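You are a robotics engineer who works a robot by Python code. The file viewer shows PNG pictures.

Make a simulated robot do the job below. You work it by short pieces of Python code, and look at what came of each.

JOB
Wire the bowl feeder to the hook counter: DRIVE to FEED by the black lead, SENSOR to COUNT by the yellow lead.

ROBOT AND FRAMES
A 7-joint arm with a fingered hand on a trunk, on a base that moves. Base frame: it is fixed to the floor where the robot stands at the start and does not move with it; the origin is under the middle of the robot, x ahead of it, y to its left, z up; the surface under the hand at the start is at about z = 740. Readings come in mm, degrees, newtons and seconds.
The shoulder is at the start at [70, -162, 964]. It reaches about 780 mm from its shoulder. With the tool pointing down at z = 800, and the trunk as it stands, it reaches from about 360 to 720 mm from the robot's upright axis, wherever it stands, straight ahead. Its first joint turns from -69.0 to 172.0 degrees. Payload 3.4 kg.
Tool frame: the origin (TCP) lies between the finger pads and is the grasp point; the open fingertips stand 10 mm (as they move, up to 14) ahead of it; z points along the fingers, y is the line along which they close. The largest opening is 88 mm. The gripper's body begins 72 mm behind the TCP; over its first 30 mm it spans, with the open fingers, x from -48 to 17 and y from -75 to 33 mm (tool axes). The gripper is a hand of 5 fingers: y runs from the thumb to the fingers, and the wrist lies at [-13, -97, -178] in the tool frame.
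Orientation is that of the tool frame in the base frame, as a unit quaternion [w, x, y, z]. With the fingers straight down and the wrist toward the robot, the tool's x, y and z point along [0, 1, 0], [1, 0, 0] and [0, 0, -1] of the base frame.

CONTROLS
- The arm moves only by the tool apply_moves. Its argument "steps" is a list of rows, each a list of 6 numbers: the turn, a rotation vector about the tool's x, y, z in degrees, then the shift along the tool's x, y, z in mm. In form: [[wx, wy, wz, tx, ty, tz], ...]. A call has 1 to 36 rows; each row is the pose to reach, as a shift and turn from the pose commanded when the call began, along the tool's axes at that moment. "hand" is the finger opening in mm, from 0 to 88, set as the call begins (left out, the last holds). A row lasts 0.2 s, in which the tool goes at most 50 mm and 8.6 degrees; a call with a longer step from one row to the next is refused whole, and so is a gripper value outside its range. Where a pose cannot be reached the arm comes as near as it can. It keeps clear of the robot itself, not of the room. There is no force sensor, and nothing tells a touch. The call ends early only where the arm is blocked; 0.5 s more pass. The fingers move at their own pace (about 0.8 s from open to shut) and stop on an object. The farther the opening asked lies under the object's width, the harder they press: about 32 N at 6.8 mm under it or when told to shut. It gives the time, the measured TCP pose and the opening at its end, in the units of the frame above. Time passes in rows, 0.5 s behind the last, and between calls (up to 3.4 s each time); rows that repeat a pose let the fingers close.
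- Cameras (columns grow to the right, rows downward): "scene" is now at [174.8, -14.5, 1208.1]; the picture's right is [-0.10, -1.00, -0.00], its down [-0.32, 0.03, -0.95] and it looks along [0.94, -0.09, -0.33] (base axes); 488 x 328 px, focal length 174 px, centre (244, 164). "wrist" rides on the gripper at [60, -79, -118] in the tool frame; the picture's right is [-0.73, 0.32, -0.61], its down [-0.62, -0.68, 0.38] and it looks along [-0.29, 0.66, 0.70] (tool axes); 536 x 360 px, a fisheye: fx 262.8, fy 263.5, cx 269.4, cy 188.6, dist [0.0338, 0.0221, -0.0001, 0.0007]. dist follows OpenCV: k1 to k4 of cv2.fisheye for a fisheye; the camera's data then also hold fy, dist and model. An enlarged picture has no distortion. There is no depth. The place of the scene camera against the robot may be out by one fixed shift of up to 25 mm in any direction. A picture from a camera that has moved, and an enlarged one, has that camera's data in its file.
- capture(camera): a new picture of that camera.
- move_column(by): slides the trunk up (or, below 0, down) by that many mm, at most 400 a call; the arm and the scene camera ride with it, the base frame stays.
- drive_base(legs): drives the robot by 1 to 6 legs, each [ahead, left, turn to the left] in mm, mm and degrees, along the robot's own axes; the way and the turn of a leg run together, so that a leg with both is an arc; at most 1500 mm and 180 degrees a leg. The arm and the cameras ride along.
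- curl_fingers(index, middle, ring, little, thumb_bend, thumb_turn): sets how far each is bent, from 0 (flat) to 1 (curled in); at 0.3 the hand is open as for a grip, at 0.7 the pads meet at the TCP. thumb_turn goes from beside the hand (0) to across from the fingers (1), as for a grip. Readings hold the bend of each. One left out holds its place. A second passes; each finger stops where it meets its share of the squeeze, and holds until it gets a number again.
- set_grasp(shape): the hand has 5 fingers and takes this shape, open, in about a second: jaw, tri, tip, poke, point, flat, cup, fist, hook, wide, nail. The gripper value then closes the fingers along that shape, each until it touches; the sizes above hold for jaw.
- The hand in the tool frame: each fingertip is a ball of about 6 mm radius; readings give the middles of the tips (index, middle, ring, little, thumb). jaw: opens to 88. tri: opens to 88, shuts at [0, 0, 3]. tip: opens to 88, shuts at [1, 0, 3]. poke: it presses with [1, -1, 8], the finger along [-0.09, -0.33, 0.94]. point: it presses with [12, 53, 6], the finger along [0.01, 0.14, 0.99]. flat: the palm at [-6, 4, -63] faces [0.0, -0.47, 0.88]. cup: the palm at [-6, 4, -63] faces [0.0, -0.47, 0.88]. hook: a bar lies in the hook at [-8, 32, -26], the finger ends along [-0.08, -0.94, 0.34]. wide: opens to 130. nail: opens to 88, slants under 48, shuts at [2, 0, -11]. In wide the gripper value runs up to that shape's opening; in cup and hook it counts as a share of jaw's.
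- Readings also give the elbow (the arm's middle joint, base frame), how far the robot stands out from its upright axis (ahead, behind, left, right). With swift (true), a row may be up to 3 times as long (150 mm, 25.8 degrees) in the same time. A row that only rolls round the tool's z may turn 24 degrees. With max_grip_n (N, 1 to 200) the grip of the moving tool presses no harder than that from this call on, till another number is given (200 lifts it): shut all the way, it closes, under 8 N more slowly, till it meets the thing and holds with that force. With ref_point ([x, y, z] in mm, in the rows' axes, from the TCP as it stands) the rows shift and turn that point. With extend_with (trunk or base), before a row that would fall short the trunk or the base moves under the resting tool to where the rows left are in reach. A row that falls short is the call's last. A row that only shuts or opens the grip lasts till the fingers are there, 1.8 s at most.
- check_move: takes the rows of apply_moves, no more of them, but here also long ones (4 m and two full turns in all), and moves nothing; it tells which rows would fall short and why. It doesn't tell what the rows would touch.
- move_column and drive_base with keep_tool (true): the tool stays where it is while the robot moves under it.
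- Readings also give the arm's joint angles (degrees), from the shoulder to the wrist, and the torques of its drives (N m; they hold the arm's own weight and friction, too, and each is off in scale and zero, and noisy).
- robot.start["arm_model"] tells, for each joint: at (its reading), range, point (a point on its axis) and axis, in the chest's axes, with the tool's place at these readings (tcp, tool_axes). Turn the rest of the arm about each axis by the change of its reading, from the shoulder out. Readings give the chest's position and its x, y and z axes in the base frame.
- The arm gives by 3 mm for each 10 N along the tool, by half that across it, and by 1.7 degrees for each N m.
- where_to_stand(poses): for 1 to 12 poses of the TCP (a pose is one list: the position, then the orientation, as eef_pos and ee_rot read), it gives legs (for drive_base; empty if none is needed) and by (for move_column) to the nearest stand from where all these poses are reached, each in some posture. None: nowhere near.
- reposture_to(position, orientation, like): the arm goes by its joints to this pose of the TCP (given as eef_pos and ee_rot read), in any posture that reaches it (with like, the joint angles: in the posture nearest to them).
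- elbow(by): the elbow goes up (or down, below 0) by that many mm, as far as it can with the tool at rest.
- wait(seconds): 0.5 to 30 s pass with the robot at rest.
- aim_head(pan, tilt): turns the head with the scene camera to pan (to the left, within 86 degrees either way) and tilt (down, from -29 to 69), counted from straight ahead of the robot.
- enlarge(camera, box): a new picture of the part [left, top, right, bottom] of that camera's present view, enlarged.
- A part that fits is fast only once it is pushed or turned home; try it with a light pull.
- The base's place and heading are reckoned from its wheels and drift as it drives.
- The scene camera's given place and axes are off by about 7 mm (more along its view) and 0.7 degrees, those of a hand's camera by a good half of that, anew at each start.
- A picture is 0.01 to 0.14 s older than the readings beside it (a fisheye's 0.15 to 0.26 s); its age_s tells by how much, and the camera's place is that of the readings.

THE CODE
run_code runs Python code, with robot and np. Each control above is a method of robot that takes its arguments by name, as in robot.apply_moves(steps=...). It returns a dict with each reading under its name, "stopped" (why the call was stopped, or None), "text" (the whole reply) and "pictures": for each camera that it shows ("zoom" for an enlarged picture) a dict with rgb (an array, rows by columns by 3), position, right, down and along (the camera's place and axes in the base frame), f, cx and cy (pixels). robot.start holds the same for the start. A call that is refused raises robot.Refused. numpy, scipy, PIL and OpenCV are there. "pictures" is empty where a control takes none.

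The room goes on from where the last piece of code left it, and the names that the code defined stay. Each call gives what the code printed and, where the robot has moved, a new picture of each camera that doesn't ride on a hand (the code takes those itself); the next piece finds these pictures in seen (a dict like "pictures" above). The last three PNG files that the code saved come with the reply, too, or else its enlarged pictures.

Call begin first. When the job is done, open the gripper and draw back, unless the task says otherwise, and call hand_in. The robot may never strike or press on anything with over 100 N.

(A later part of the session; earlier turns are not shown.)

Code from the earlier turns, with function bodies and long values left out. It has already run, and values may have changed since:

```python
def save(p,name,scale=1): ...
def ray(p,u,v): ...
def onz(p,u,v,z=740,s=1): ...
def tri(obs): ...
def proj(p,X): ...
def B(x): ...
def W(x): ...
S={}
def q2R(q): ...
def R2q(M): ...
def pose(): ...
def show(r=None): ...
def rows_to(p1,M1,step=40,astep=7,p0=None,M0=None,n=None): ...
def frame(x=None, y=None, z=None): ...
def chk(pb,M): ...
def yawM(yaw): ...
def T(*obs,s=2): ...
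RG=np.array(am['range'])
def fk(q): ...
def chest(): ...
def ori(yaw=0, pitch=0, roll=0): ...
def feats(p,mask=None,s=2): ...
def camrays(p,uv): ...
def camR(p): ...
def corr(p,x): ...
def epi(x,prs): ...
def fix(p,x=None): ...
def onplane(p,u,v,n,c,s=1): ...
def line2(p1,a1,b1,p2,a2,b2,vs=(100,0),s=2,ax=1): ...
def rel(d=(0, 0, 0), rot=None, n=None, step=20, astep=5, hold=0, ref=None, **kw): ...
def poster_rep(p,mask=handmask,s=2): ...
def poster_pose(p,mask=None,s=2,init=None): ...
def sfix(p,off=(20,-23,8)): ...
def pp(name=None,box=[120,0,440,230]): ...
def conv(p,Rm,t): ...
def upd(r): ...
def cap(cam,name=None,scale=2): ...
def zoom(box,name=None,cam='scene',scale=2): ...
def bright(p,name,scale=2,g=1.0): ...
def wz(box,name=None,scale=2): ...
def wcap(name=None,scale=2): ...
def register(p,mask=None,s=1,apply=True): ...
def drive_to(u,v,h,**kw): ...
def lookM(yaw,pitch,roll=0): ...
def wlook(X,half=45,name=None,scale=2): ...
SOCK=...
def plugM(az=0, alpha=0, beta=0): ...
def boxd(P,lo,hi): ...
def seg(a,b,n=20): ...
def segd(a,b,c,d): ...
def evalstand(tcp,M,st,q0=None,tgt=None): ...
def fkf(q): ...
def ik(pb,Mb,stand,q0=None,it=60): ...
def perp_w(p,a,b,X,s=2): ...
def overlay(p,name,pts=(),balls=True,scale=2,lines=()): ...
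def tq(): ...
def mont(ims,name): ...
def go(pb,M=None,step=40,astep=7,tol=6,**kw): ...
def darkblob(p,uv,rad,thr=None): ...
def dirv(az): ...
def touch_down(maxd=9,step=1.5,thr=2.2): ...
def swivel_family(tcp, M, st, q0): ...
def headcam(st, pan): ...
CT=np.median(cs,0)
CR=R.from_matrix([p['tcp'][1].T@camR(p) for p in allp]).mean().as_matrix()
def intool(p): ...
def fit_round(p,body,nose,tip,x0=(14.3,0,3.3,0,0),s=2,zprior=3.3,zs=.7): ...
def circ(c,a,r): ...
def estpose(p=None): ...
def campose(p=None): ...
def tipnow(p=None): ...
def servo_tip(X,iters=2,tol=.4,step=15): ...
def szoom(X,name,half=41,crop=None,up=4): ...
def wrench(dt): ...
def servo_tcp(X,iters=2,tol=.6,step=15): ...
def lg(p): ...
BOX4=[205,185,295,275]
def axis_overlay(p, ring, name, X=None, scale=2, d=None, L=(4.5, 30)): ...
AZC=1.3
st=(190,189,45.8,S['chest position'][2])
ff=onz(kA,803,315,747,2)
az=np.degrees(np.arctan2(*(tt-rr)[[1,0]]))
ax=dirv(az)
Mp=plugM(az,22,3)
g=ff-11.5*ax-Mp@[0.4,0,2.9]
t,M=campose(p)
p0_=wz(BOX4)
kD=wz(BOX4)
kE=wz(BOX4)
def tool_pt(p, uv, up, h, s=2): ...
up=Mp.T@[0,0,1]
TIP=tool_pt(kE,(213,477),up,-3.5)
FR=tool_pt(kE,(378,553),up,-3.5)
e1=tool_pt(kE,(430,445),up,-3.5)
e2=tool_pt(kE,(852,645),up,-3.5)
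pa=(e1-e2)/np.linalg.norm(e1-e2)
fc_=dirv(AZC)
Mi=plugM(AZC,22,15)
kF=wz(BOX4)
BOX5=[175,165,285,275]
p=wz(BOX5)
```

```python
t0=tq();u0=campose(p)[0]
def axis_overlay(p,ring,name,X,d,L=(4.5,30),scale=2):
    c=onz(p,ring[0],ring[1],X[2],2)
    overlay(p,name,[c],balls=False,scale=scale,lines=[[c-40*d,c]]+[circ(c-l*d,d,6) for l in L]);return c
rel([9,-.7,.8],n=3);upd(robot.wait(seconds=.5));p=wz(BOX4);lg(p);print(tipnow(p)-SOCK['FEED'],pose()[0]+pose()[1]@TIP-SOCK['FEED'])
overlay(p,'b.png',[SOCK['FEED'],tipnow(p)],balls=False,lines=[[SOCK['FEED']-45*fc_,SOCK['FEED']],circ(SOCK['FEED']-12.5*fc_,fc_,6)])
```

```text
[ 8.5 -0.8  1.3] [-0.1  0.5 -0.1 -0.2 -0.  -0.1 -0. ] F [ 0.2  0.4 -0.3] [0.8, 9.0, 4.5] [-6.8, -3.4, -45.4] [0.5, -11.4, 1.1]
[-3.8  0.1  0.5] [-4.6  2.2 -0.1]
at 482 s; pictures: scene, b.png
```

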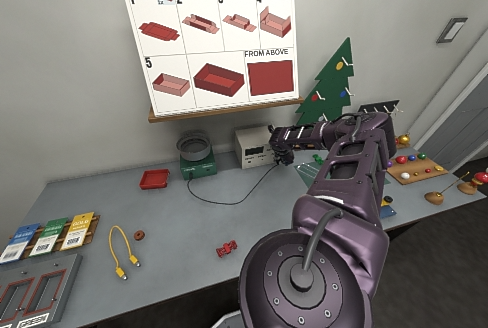

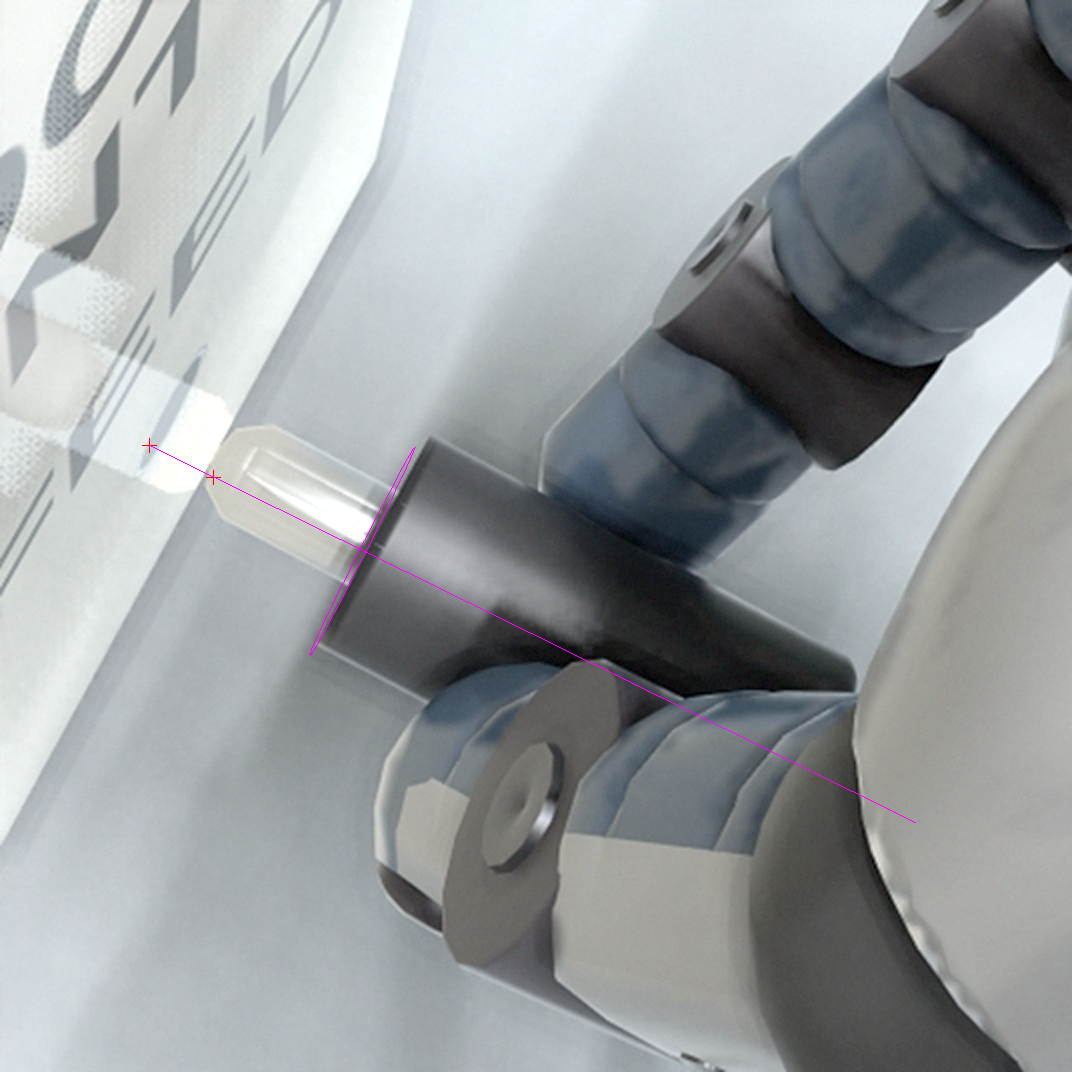

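```python
ims=[]
for d in ([0.5,-1.8,0],[3,0,0],[2,0,0]):
    rel(d,n=2);p=wz(BOX4);ims.append(p['rgb']);lg(p)
mont(ims,'a.png'); bright(p,'b.png',2)
```

```text
[ 9.8 -2.3 -0.1] [ 0.   0.6 -0.4  0.3 -0.  -0.  -0. ] F [0.3 0.2 0.4] [0.8, 9.0, 4.5] [-6.8, -3.4, -45.4] [0.5, -11.4, 1.1]
[10.5 -1.8 -0.2] [ 0.7 -0.2  0.1 -0.2  0.   0.   0. ] F [ 0.1 -0.3 -0.7] [1.1, 8.0, 3.7] [-6.8, -3.4, -45.4] [0.5, -11.4, 1.1]
[12.6 -2.2 -0.5] [-0.  -0.9  0.  -0.5 -0.1  0.2  0.1] F [-2.9  0.5  2.7] [1.1, 8.0, 3.7] [-6.8, -3.4, -45.4] [0.5, -11.5, 1.4]
at 484 s; pictures: scene, a.png, b.png
```

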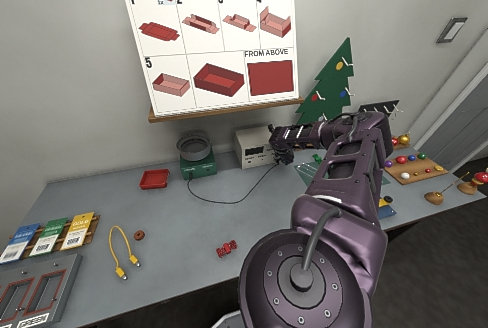

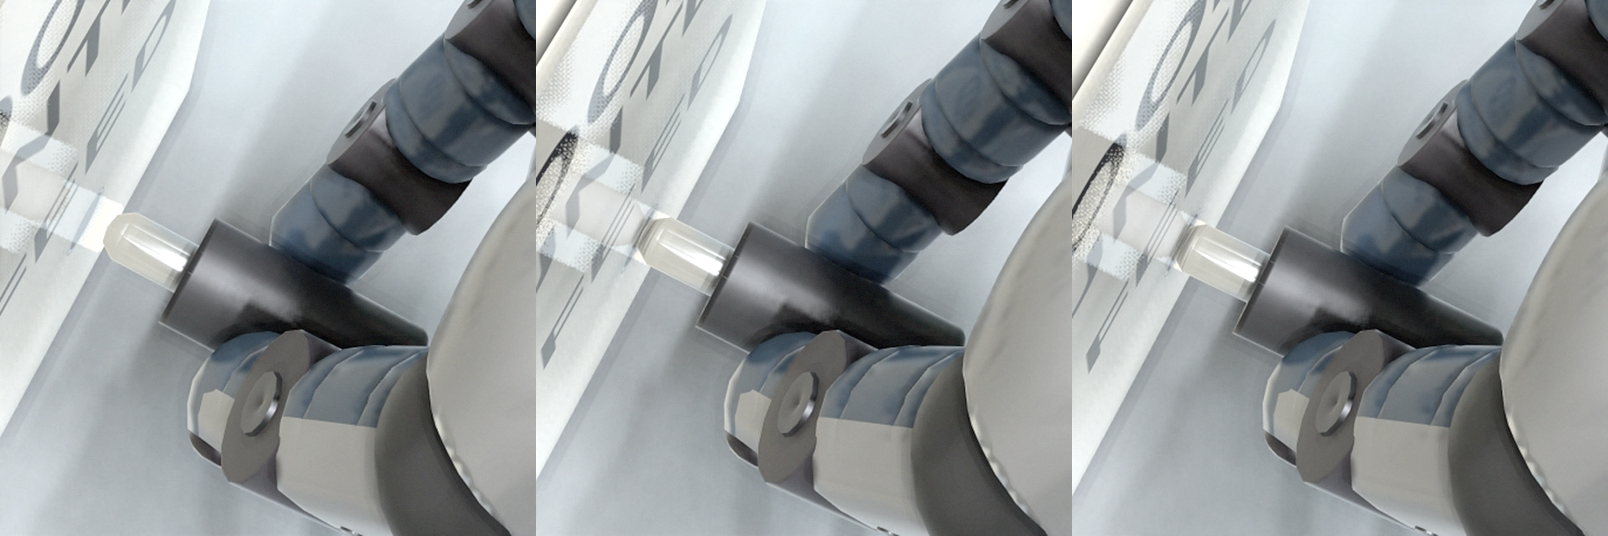

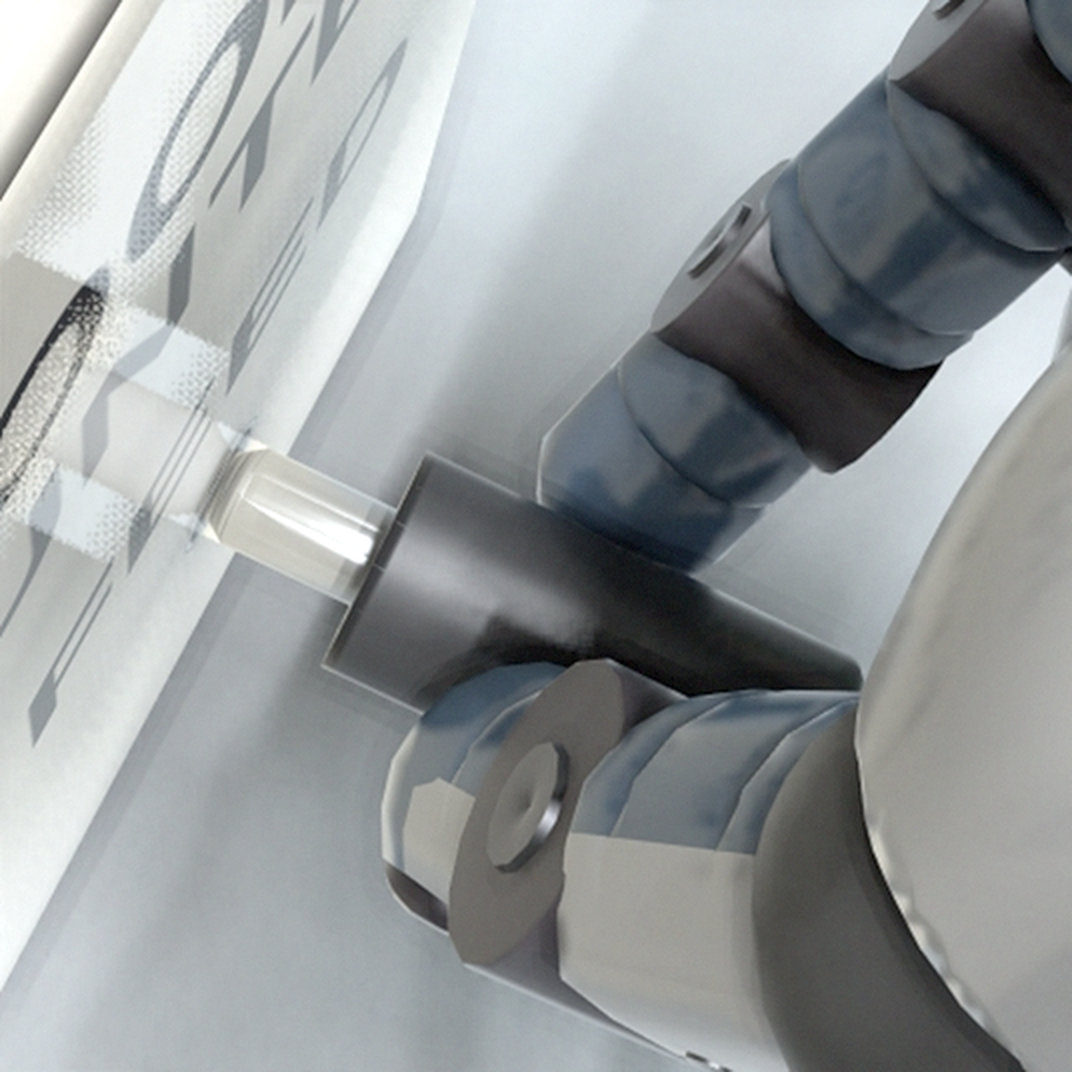

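```python
ims=[]
rel(hand=0,max_grip_n=12)
for d in ([1.5,0,0.5],[1.5,0.2,0],[1.5,0.2,0]):
    rel(d,n=2);p=wz(BOX4);ims.append(p['rgb']);lg(p)
mont(ims,'a.png'); c=axis_overlay(p,(250,505),'b.png',SOCK['FEED'],fc_,L=(7,33))
```

```text
[16.7 -2.9 -0. ] [ 1.1 -1.7  0.8  0.2 -0.2  0.4  0.1] F [-3.  -0.8  0.2] [1.1, 8.0, 3.7] [-6.3, -2.1, -48.6] [-0.3, -10.2, 1.6]
[17.7 -1.8 -0.3] [ 0.7  0.1 -0.3 -0.1 -0.  -0.   0. ] F [-0.2  0.2  0.3] [2.2, 4.2, 3.3] [-8.7, -2.4, -40.2] [-1.1, -6.7, 2.5]
[20.3 -1.1  0. ] [ 0.6 -0.7 -0.6  0.  -0.1  0.   0. ] F [-1.3  0.4  2.4] [2.6, 2.6, 3.0] [-7.1, -3.5, -45.6] [-2.6, -5.0, 3.5]
at 489 s; pictures: scene, a.png, b.png
```

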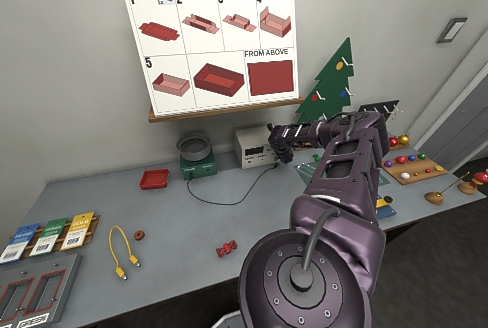

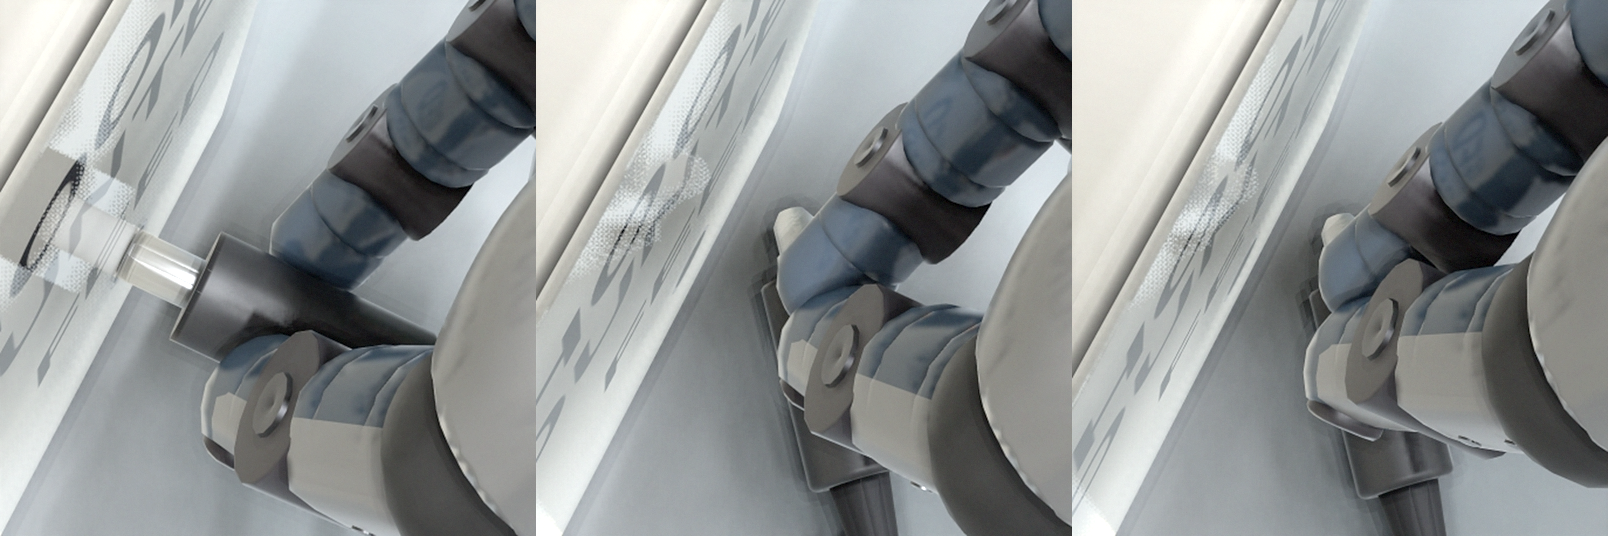

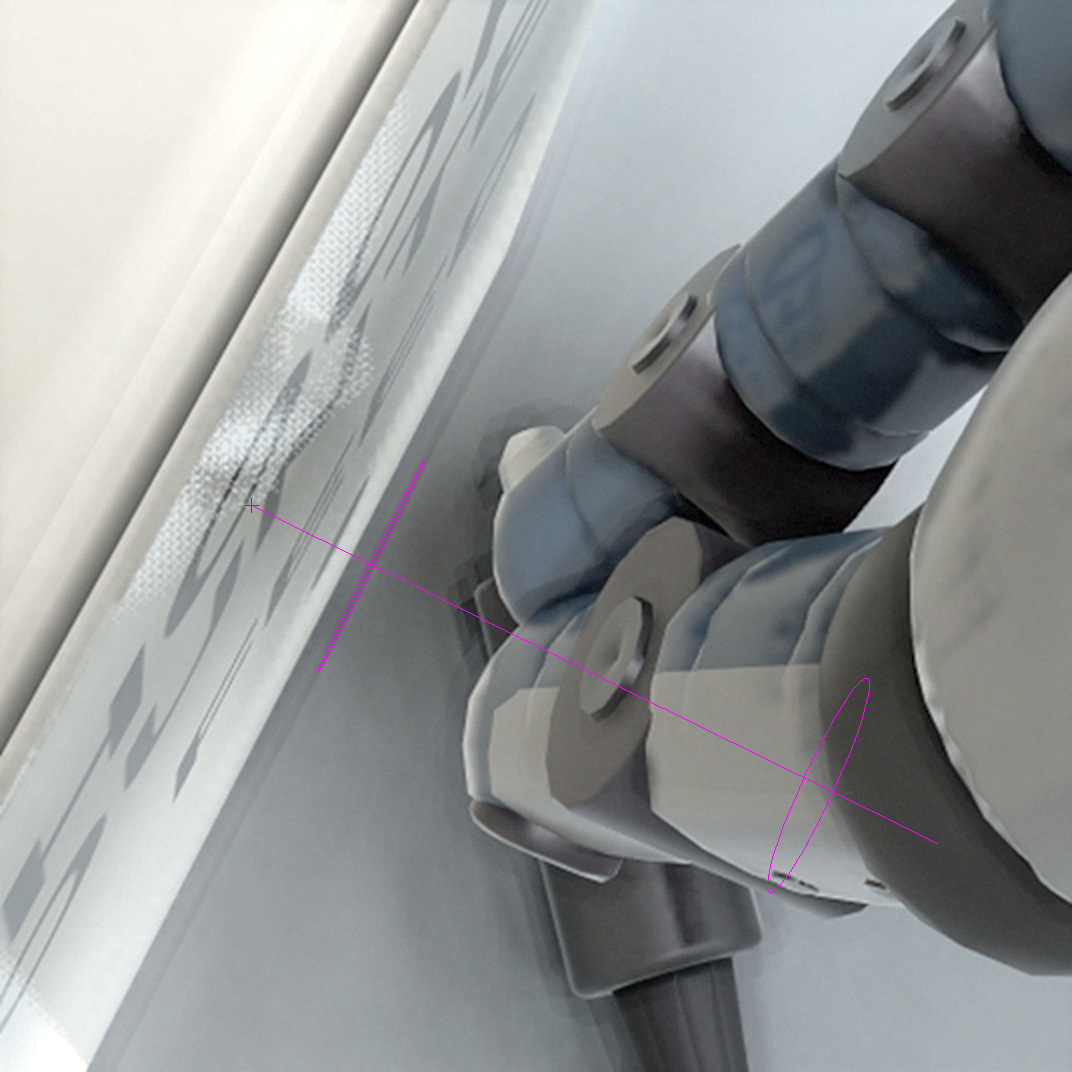

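```python
rel([-25,0,15],n=3,hand=22)
go([790,-130,815],plugM(25,15,8)); upd(robot.wait(seconds=.5))
w=wcap('a.png'); kA=wlook([845,-110,747],60,'b.png')
```

```text
at 494 s; pictures: scene, a.png, b.png
```

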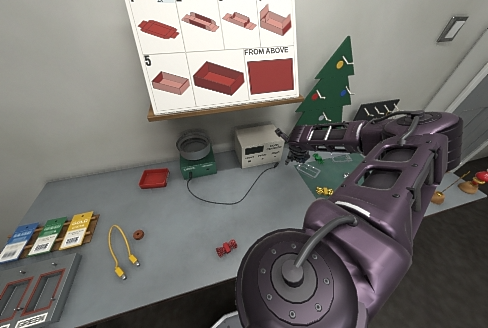

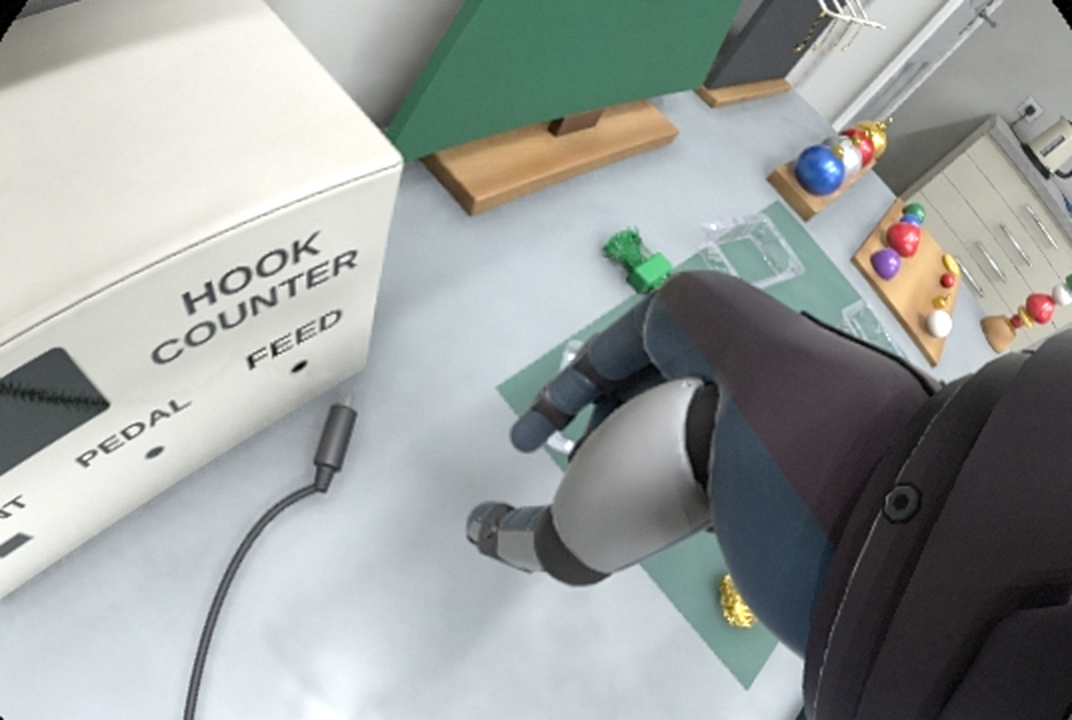

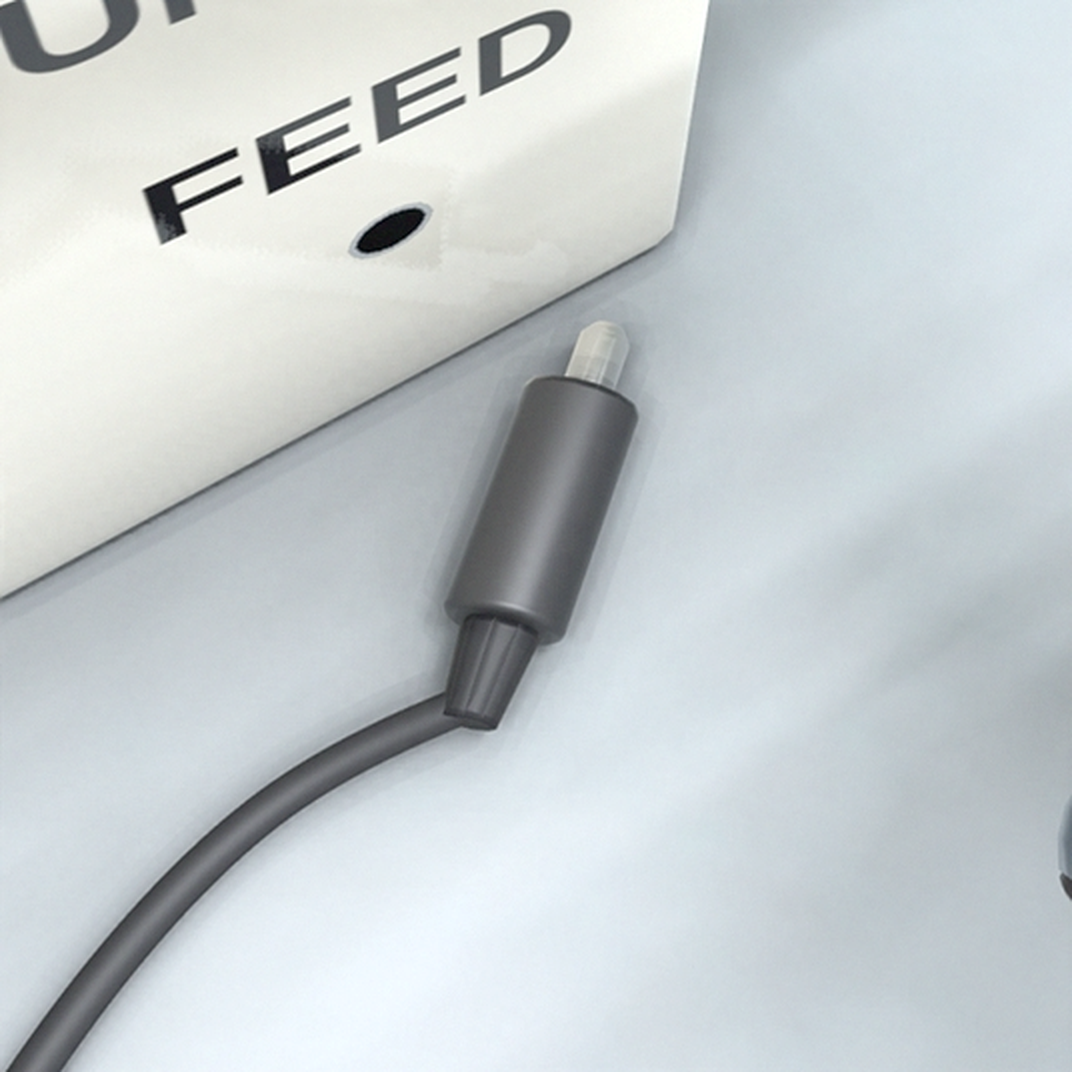

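```python
tt=onz(kA,607,323,747,2);ff=onz(kA,581,398,747,2);rr=onz(kA,504,622,747,2);bb=onz(kA,471,720,747,2);az=np.degrees(np.arctan2(*(tt-rr)[[1,0]]));print(tt,ff,rr,bb,az)
print([onz(kA,u,v,744,2) for u,v in[(400,735),(300,785),(200,875),(100,990)]], 'FEED',onz(kA,390,230,781,2))
ax=dirv(az);lf=np.array([-ax[1],ax[0],0])
Mq=plugM(20,22,5)
pi=rr+2*ax+16*lf;print('index start',pi, ik(pi+[0,0,5],Mq,st)[0])
rel(hand=0,max_grip_n=4); print(S['fingertips'])
```

```text
[ 862.9 -122.3  747. ] [ 856.7 -115.3  747. ] [839.6 -96.1 747. ] [832.7 -88.4 747. ] -48.45049971440174
[array([835.9, -82.7, 744. ]), array([836.9, -73.1, 744. ]), array([834.5, -62.3, 744. ]), array([830.3, -51.1, 744. ])] FEED [ 868.8 -102.2  781. ]
index start [852.9 -87.  747. ] [  65.1   94.  -113.8   80.1   46.   -41.6  148.1]
[[0.9, 3.9, 4.3], [-7.9, -2.6, -39.6], [-21.3, -5.8, -46.9], [-31.3, -6.9, -52.5], [0.4, -5.7, 2.8]]
at 495 s; pictures: scene
```

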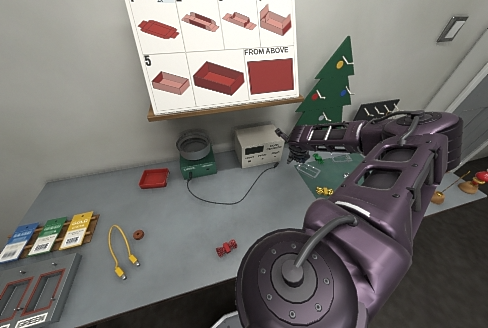

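```python
tc=pi-Mq@[0.9,3.9,4.3];tc[2]=753
go(tc+[-10,0,35],Mq); servo_tcp(tc+[0,0,20],1); servo_tcp(tc,2); upd(robot.wait(seconds=.5))
ims=[wz([190,130,340,280])['rgb']]
rel(-lf*18,n=4); upd(robot.wait(seconds=.5));ims.append(wz([190,130,340,280])['rgb'])
rel([-10,-14,0],n=4); upd(robot.wait(seconds=.5));ims.append(wz([190,130,340,280])['rgb'])
mont(ims,'a.png')
rel([2,5,30],n=3); rel([-25,-25,15],n=3); upd(robot.wait(seconds=.5))
kA=wlook([835,-115,747],60,'b.png')
```

```text
tcp [849.4 -81.5 772.4] err [-0.   2.9 -0.6] q [76.0, 99.8, -115.1, 87.0, 45.6, -50.0, 141.5]
tcp [848.9 -84.4 753.1] err [-0.5  0.1  0.1] q [74.3, 97.2, -118.3, 84.4, 44.6, -46.3, 145.7]
at 507 s; pictures: scene, a.png, b.png
```

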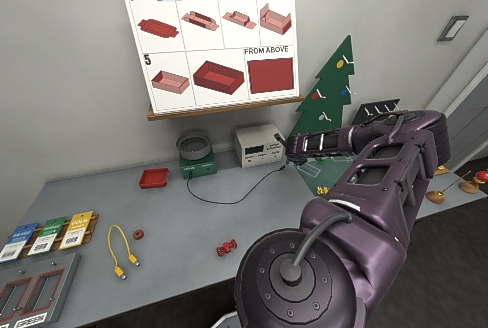

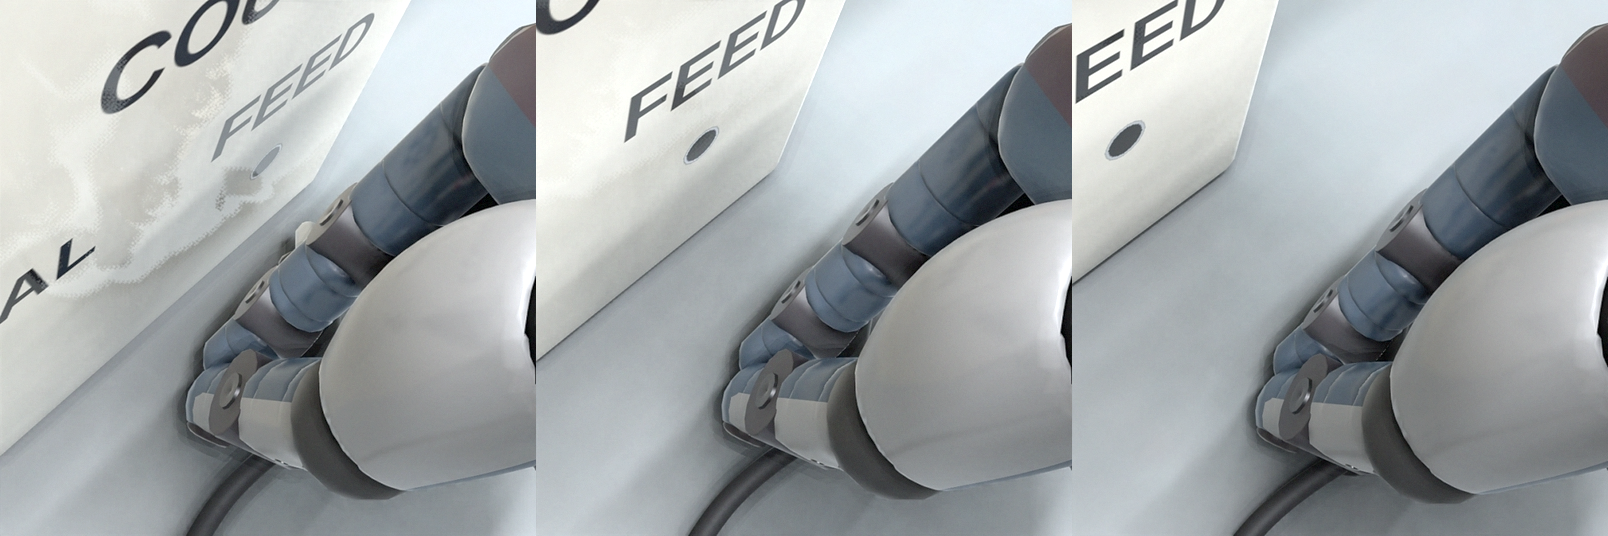

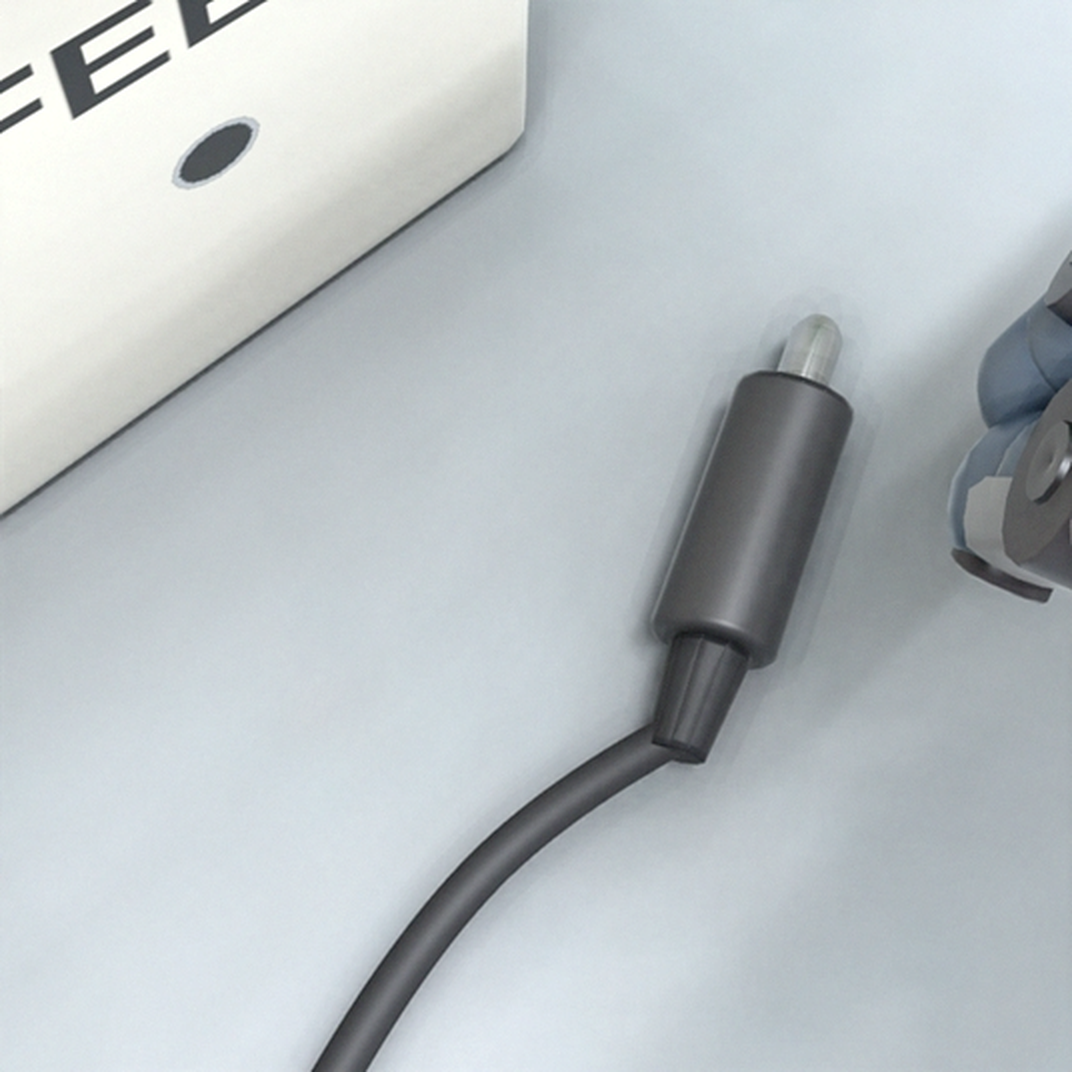

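```python
import inspect
show()
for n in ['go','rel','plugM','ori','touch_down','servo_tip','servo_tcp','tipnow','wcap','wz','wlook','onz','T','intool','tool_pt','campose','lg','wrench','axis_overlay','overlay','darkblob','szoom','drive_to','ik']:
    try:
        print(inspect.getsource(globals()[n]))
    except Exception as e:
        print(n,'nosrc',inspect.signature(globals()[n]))
k=wcap('k0.png')
```

```text
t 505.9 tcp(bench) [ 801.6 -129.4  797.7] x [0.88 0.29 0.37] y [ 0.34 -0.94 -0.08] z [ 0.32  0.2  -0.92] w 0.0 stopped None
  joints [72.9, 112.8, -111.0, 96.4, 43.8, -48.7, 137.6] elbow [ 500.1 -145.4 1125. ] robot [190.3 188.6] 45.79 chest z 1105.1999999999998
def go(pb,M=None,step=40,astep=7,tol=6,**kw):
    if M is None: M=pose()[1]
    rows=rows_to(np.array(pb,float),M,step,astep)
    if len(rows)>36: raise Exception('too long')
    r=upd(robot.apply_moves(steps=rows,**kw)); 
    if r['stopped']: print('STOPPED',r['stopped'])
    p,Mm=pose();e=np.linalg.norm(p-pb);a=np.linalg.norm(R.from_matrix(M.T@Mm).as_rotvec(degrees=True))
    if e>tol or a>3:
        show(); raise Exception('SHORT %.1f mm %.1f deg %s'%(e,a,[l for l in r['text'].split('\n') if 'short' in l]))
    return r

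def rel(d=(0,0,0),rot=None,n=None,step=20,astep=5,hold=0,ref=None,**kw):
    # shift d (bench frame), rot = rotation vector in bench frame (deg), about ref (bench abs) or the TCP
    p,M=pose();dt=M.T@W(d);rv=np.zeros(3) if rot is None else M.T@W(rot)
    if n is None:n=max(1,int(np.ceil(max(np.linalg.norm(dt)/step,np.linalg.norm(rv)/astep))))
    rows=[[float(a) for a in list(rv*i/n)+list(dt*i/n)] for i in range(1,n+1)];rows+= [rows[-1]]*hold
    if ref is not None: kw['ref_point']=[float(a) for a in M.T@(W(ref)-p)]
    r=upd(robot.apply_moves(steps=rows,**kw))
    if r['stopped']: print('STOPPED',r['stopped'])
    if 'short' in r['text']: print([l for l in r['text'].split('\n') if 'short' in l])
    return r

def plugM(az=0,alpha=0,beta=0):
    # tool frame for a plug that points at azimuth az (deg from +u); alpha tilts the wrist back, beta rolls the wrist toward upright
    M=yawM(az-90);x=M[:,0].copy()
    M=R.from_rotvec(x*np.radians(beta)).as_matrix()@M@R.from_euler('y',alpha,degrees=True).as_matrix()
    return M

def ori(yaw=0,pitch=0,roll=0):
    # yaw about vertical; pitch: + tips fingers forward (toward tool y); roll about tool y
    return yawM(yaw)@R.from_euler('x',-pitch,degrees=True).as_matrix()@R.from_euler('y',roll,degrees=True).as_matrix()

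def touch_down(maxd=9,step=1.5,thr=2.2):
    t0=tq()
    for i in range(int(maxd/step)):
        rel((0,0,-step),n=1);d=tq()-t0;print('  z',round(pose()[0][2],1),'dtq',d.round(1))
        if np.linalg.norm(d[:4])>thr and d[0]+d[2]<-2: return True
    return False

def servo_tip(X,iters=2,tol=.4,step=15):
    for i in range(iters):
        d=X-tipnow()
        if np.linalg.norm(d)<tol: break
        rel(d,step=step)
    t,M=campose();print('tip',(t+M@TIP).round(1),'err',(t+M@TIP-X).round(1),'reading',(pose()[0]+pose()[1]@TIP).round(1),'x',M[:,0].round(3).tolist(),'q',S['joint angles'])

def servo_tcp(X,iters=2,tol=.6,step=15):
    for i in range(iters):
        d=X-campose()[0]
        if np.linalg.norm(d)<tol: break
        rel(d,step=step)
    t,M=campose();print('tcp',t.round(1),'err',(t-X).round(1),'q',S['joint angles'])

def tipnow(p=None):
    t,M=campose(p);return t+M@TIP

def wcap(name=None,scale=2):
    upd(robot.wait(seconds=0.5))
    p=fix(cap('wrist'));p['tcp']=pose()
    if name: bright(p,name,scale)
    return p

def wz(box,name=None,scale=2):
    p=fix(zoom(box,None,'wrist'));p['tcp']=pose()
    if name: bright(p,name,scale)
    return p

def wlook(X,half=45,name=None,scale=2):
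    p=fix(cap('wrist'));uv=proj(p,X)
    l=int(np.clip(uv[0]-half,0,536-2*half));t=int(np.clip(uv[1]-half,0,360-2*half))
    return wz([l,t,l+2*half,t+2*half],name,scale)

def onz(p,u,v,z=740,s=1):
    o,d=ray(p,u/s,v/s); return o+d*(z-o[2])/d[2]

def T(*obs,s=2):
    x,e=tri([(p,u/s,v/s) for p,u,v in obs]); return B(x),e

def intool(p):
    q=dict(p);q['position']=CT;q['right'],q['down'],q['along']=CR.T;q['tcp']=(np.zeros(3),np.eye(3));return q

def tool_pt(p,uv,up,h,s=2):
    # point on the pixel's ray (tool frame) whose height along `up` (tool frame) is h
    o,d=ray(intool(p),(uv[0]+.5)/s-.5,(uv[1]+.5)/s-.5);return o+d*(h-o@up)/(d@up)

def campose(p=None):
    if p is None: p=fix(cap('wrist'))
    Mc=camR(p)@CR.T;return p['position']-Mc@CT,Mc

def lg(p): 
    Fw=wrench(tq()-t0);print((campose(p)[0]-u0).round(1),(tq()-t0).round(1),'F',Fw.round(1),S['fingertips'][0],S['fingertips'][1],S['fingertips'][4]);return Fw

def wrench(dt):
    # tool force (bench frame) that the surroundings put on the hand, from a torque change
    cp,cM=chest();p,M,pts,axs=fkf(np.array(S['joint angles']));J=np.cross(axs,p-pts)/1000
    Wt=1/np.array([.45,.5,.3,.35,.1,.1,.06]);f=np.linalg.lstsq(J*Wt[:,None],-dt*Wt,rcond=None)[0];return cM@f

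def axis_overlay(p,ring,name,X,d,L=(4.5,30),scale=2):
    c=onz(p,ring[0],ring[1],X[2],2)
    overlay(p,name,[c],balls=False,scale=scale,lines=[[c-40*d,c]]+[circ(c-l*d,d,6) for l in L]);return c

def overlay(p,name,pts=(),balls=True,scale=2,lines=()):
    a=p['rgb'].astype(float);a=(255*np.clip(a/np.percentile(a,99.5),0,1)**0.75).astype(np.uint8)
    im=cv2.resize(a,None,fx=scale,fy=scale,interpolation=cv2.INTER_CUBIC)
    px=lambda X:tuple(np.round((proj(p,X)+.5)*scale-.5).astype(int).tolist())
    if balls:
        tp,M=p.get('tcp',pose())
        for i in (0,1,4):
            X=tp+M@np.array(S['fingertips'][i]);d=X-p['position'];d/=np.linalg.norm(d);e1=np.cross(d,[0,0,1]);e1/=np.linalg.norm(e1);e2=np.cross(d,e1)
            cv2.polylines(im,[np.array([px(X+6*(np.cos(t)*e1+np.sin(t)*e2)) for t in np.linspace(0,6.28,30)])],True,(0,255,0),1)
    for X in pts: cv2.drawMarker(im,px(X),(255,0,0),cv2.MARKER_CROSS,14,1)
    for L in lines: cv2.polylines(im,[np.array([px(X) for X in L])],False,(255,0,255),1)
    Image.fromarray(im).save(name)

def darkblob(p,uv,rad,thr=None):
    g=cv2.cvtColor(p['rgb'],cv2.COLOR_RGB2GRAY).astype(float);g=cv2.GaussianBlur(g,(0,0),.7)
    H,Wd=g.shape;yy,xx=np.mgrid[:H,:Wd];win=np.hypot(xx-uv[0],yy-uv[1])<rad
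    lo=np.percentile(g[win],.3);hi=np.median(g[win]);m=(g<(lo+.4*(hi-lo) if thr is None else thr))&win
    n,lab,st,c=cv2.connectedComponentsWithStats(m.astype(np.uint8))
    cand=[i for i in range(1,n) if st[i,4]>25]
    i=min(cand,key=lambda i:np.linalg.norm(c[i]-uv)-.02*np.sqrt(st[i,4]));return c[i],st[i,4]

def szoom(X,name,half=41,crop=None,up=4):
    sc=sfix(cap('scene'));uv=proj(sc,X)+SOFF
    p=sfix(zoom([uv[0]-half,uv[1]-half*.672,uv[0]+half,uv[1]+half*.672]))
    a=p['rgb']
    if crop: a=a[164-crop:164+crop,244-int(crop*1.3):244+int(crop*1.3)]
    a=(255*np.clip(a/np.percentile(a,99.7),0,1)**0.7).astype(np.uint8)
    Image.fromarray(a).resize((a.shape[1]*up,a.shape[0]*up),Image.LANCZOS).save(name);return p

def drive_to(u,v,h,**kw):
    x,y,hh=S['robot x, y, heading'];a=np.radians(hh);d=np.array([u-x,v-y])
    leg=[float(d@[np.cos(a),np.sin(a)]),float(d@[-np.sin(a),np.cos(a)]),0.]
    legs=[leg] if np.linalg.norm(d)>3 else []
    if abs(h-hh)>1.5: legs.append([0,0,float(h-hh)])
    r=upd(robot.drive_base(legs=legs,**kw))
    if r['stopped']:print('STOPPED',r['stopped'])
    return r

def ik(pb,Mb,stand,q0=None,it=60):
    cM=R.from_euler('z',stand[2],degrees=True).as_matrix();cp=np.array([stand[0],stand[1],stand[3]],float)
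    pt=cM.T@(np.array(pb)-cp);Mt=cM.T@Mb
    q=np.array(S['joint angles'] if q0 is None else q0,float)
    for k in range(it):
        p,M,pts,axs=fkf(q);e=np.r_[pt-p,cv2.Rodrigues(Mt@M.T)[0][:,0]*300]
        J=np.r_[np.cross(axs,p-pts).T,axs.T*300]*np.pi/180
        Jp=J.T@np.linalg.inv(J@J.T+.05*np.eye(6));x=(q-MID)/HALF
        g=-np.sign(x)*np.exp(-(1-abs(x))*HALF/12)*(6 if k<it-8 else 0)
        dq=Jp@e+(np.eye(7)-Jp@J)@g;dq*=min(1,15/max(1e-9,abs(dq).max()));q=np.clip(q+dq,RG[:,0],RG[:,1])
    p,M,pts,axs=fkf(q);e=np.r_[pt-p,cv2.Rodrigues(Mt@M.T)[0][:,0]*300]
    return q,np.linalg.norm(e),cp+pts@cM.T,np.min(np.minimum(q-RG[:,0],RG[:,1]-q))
at 509 s; pictures: scene, k0.png
```

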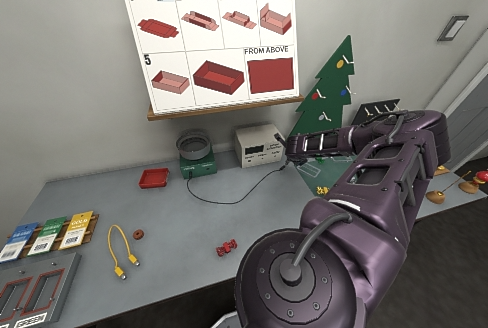

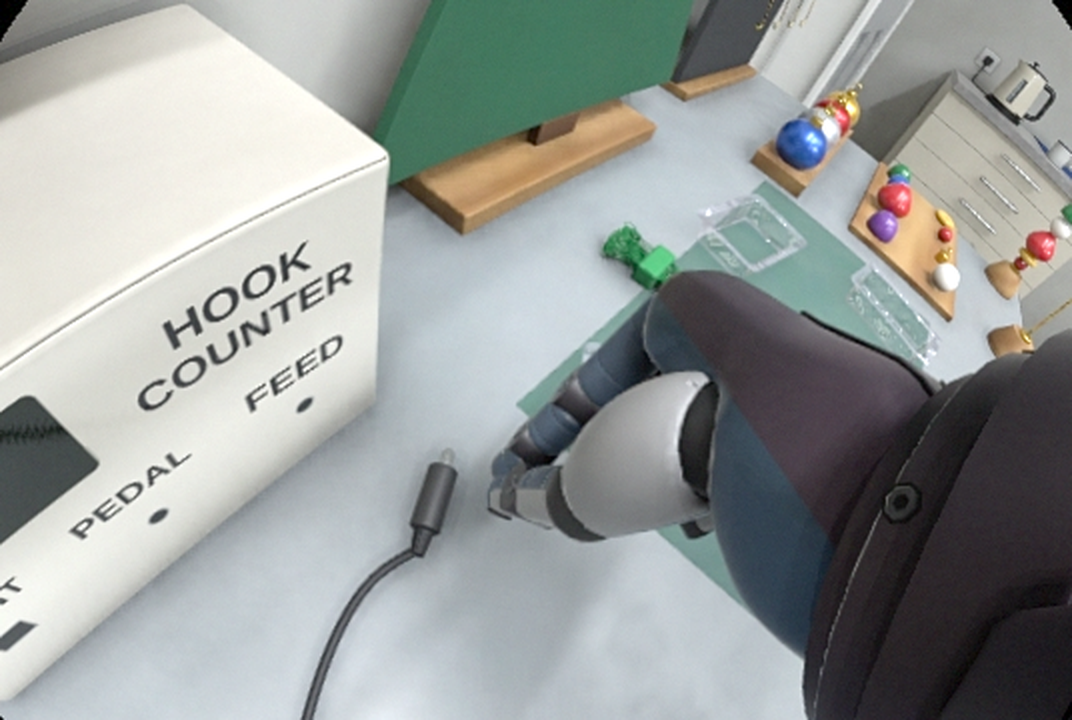

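```python
for nm,uv in dict(tip=(448,450),front=(443,468),rear=(427,528),boot=(419,553)).items(): print(nm,onz(k,*uv,747,2).round(1))
for uv in [(395,563),(360,595),(330,650),(308,718)]: print('cable',onz(k,*uv,743,2).round(1))
print('mat corner',onz(k,517,404,741,2).round(1),'counter corner',onz(k,375,402,741,2).round(1),'green',onz(k,650,280,745,2).round(1))
print('FEED',proj(k,SOCK['FEED'])*2, SOCK)
print(TIP,CT,CR)
print(S.keys())
z=sfix(zoom([170,130,330,238],'z.png'))
```

```text
tip [ 834.  -142.2  747. ]
front [ 829.7 -135.2  747. ]
rear [ 816.2 -113.6  747. ]
boot [ 811.2 -104.8  747. ]
cable [814.9 -96.3 743. ]
cable [814.7 -78.6 743. ]
cable [807.2 -57.2 743. ]
cable [795.  -35.3 743. ]
mat corner [ 831.3 -183.8  741. ] counter corner [ 871.9 -135.7  741. ] green [ 835.2 -304.7  745. ]
FEED [304.6 405.7] {'DRIVE': array([861.4, 270.3, 781. ]), 'SENSOR': array([863.4, 200.6, 780.3]), 'COUNT': array([866.5,  17.5, 781. ]), 'FEED': array([ 869.2, -101.8,  781. ])}
[20.1 -1.2 12. ] [  60.4  -78.2 -123.2] [[-0.7 -0.6 -0.3]
 [ 0.3 -0.7  0.7]
 [-0.6  0.4  0.7]]
dict_keys(['stopped', 'time', 'eef_pos', 'ee_rot', 'gripper_width', 'shape', 'bend', 'fingertips', 'joint angles', 'joint torques', 'elbow', 'trunk travel left (down, up)', 'robot x, y, heading', 'stands out', 'chest position', 'chest axes', 'head pan, tilt', "joints allow a turn about the tool's z of", 'out of reach, approached as far as the arm can', 'cut short'])
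at 510 s; pictures: z.png
```

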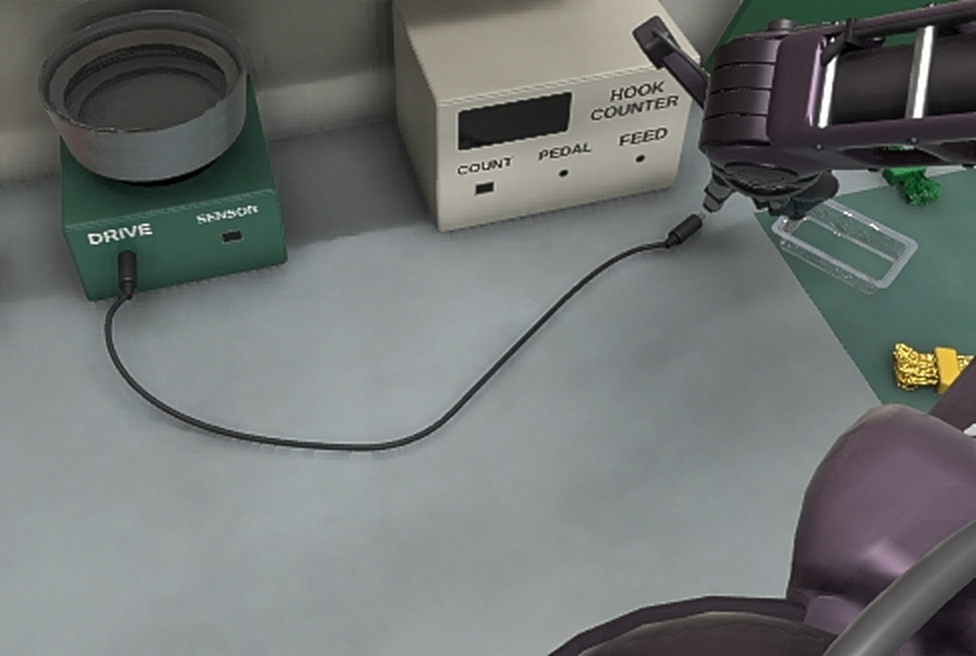

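```python
st=(190.3,188.6,45.8,1105)
q=np.array(S['joint angles'])
for az in [40,60,80,100,122,140,160,180,200]:
    for P in [np.array([820,-120,752.]),np.array([760,-70,752.])]:
        qq,e,pts,m=ik(P,plugM(az,0,3),st,q)
        print(az,P,qq.round(0),round(e,1),round(m,1))
    q=qq
print(RG)
print('---')
q=np.array(S['joint angles'])
for az in [0,-15,-30,-45,-60]:
    P=np.array([760,-70,752.])
    qq,e,pts,m=ik(P,plugM(az,0,3),st,q);q=qq
    print(az,P,qq.round(0),round(e,1),round(m,1))
```

```text
40 [ 820. -120.  752.] [  58.   98. -104.   80.   58.  -45.  105.] 0.0 36.2
40 [760. -70. 752.] [  56.  103. -103.  102.   45.  -55.  123.] 0.0 26.0
60 [ 820. -120.  752.] [  49.  101. -101.   81.   55.  -28.   93.] 0.0 46.0
60 [760. -70. 752.] [  50.  106. -102.  103.   35.  -40.  115.] 0.0 40.8
80 [ 820. -120.  752.] [ 26. 101. -89.  77.  59.  -7.  80.] 0.0 45.5
80 [760. -70. 752.] [  46.  108. -103.  100.   25.  -23.  108.] 0.0 38.8
100 [ 820. -120.  752.] [ 25. 100. -92.  70.  25.  12.  98.] 0.0 47.0
100 [760. -70. 752.] [  48.  109. -107.   95.   13.   -6.  102.] 0.0 38.2
122 [ 820. -120.  752.] [  45.   96. -110.   56.   15.   33.   88.] 0.0 37.1
122 [760. -70. 752.] [  54.  108. -112.   86.    5.   13.   90.] 0.0 35.4
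140 [ 820. -120.  752.] [  41.   89. -112.   39.   19.   53.   75.] 0.0 27.6
140 [760. -70. 752.] [  53.  105. -112.   77.    4.   29.   78.] 0.0 34.9
160 [ 820. -120.  752.] [  39.   77. -138.   16.   42.   78.   61.] 10.4 3.2
160 [760. -70. 752.] [  49.  100. -109.   66.    2.   47.   65.] 0.0 34.4
180 [ 820. -120.  752.] [  32.   72. -143.    4.   49.   81.   49.] 59.5 0.0
180 [760. -70. 752.] [  44.   94. -104.   54.   -4.   63.   54.] 0.0 18.3
200 [ 820. -120.  752.] [  56.   76. -147.   20.   26.   79.   29.] 72.4 0.0
200 [760. -70. 752.] [  43.   87. -100.   42.  -14.   77.   42.] 0.0 3.9
[[ -66.  170.]
 [ -23.  147.]
 [-147.  147.]
 [   2.  144.]
 [-164.  164.]
 [ -81.   81.]
 [-172.  172.]]
---
0 [760. -70. 752.] [ 57.  95. -97.  90.  67. -75. 143.] 0.0 6.1
-15 [760. -70. 752.] [ 51.  92. -90.  84.  75. -80. 149.] 0.0 1.2
-30 [760. -70. 752.] [ 55.  89. -92.  76.  83. -81. 156.] 19.9 0.0
-45 [760. -70. 752.] [  74.   86. -113.   68.   94.  -81.  162.] 32.0 0.0
-60 [760. -70. 752.] [  89.   82. -135.   59.  109.  -81.  167.] 25.3 0.0
at 510 s; pictures: none, as the robot has not moved
```

```python
rel((-30,10,45))
upd(robot.set_grasp(shape='tri'))
go((775,-115,835),plugM(115,0,-6),hand=24,max_grip_n=7)
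go((795,-125,800),plugM(115,0,-6))
show();print(S['fingertips'])
k=wcap('k1.png')
```

```text
t 517.5 tcp(bench) [ 793.8 -122.9  798.4] x [-0.43  0.9   0.  ] y [0.9  0.42 0.11] z [ 0.1   0.05 -0.99] w 24.3 stopped None
  joints [60.9, 111.8, -115.5, 77.2, 17.8, 20.4, 80.7] elbow [ 506.1 -138.2 1145. ] robot [190.3 188.6] 45.79 chest z 1112.7999999999997
[[6.8, 17.9, 2.8], [-7.4, 17.9, 2.5], [-20.3, -5.9, -47.0], [-31.6, -6.8, -51.8], [0.3, -19.1, 1.7]]
at 518 s; pictures: scene, k1.png
```

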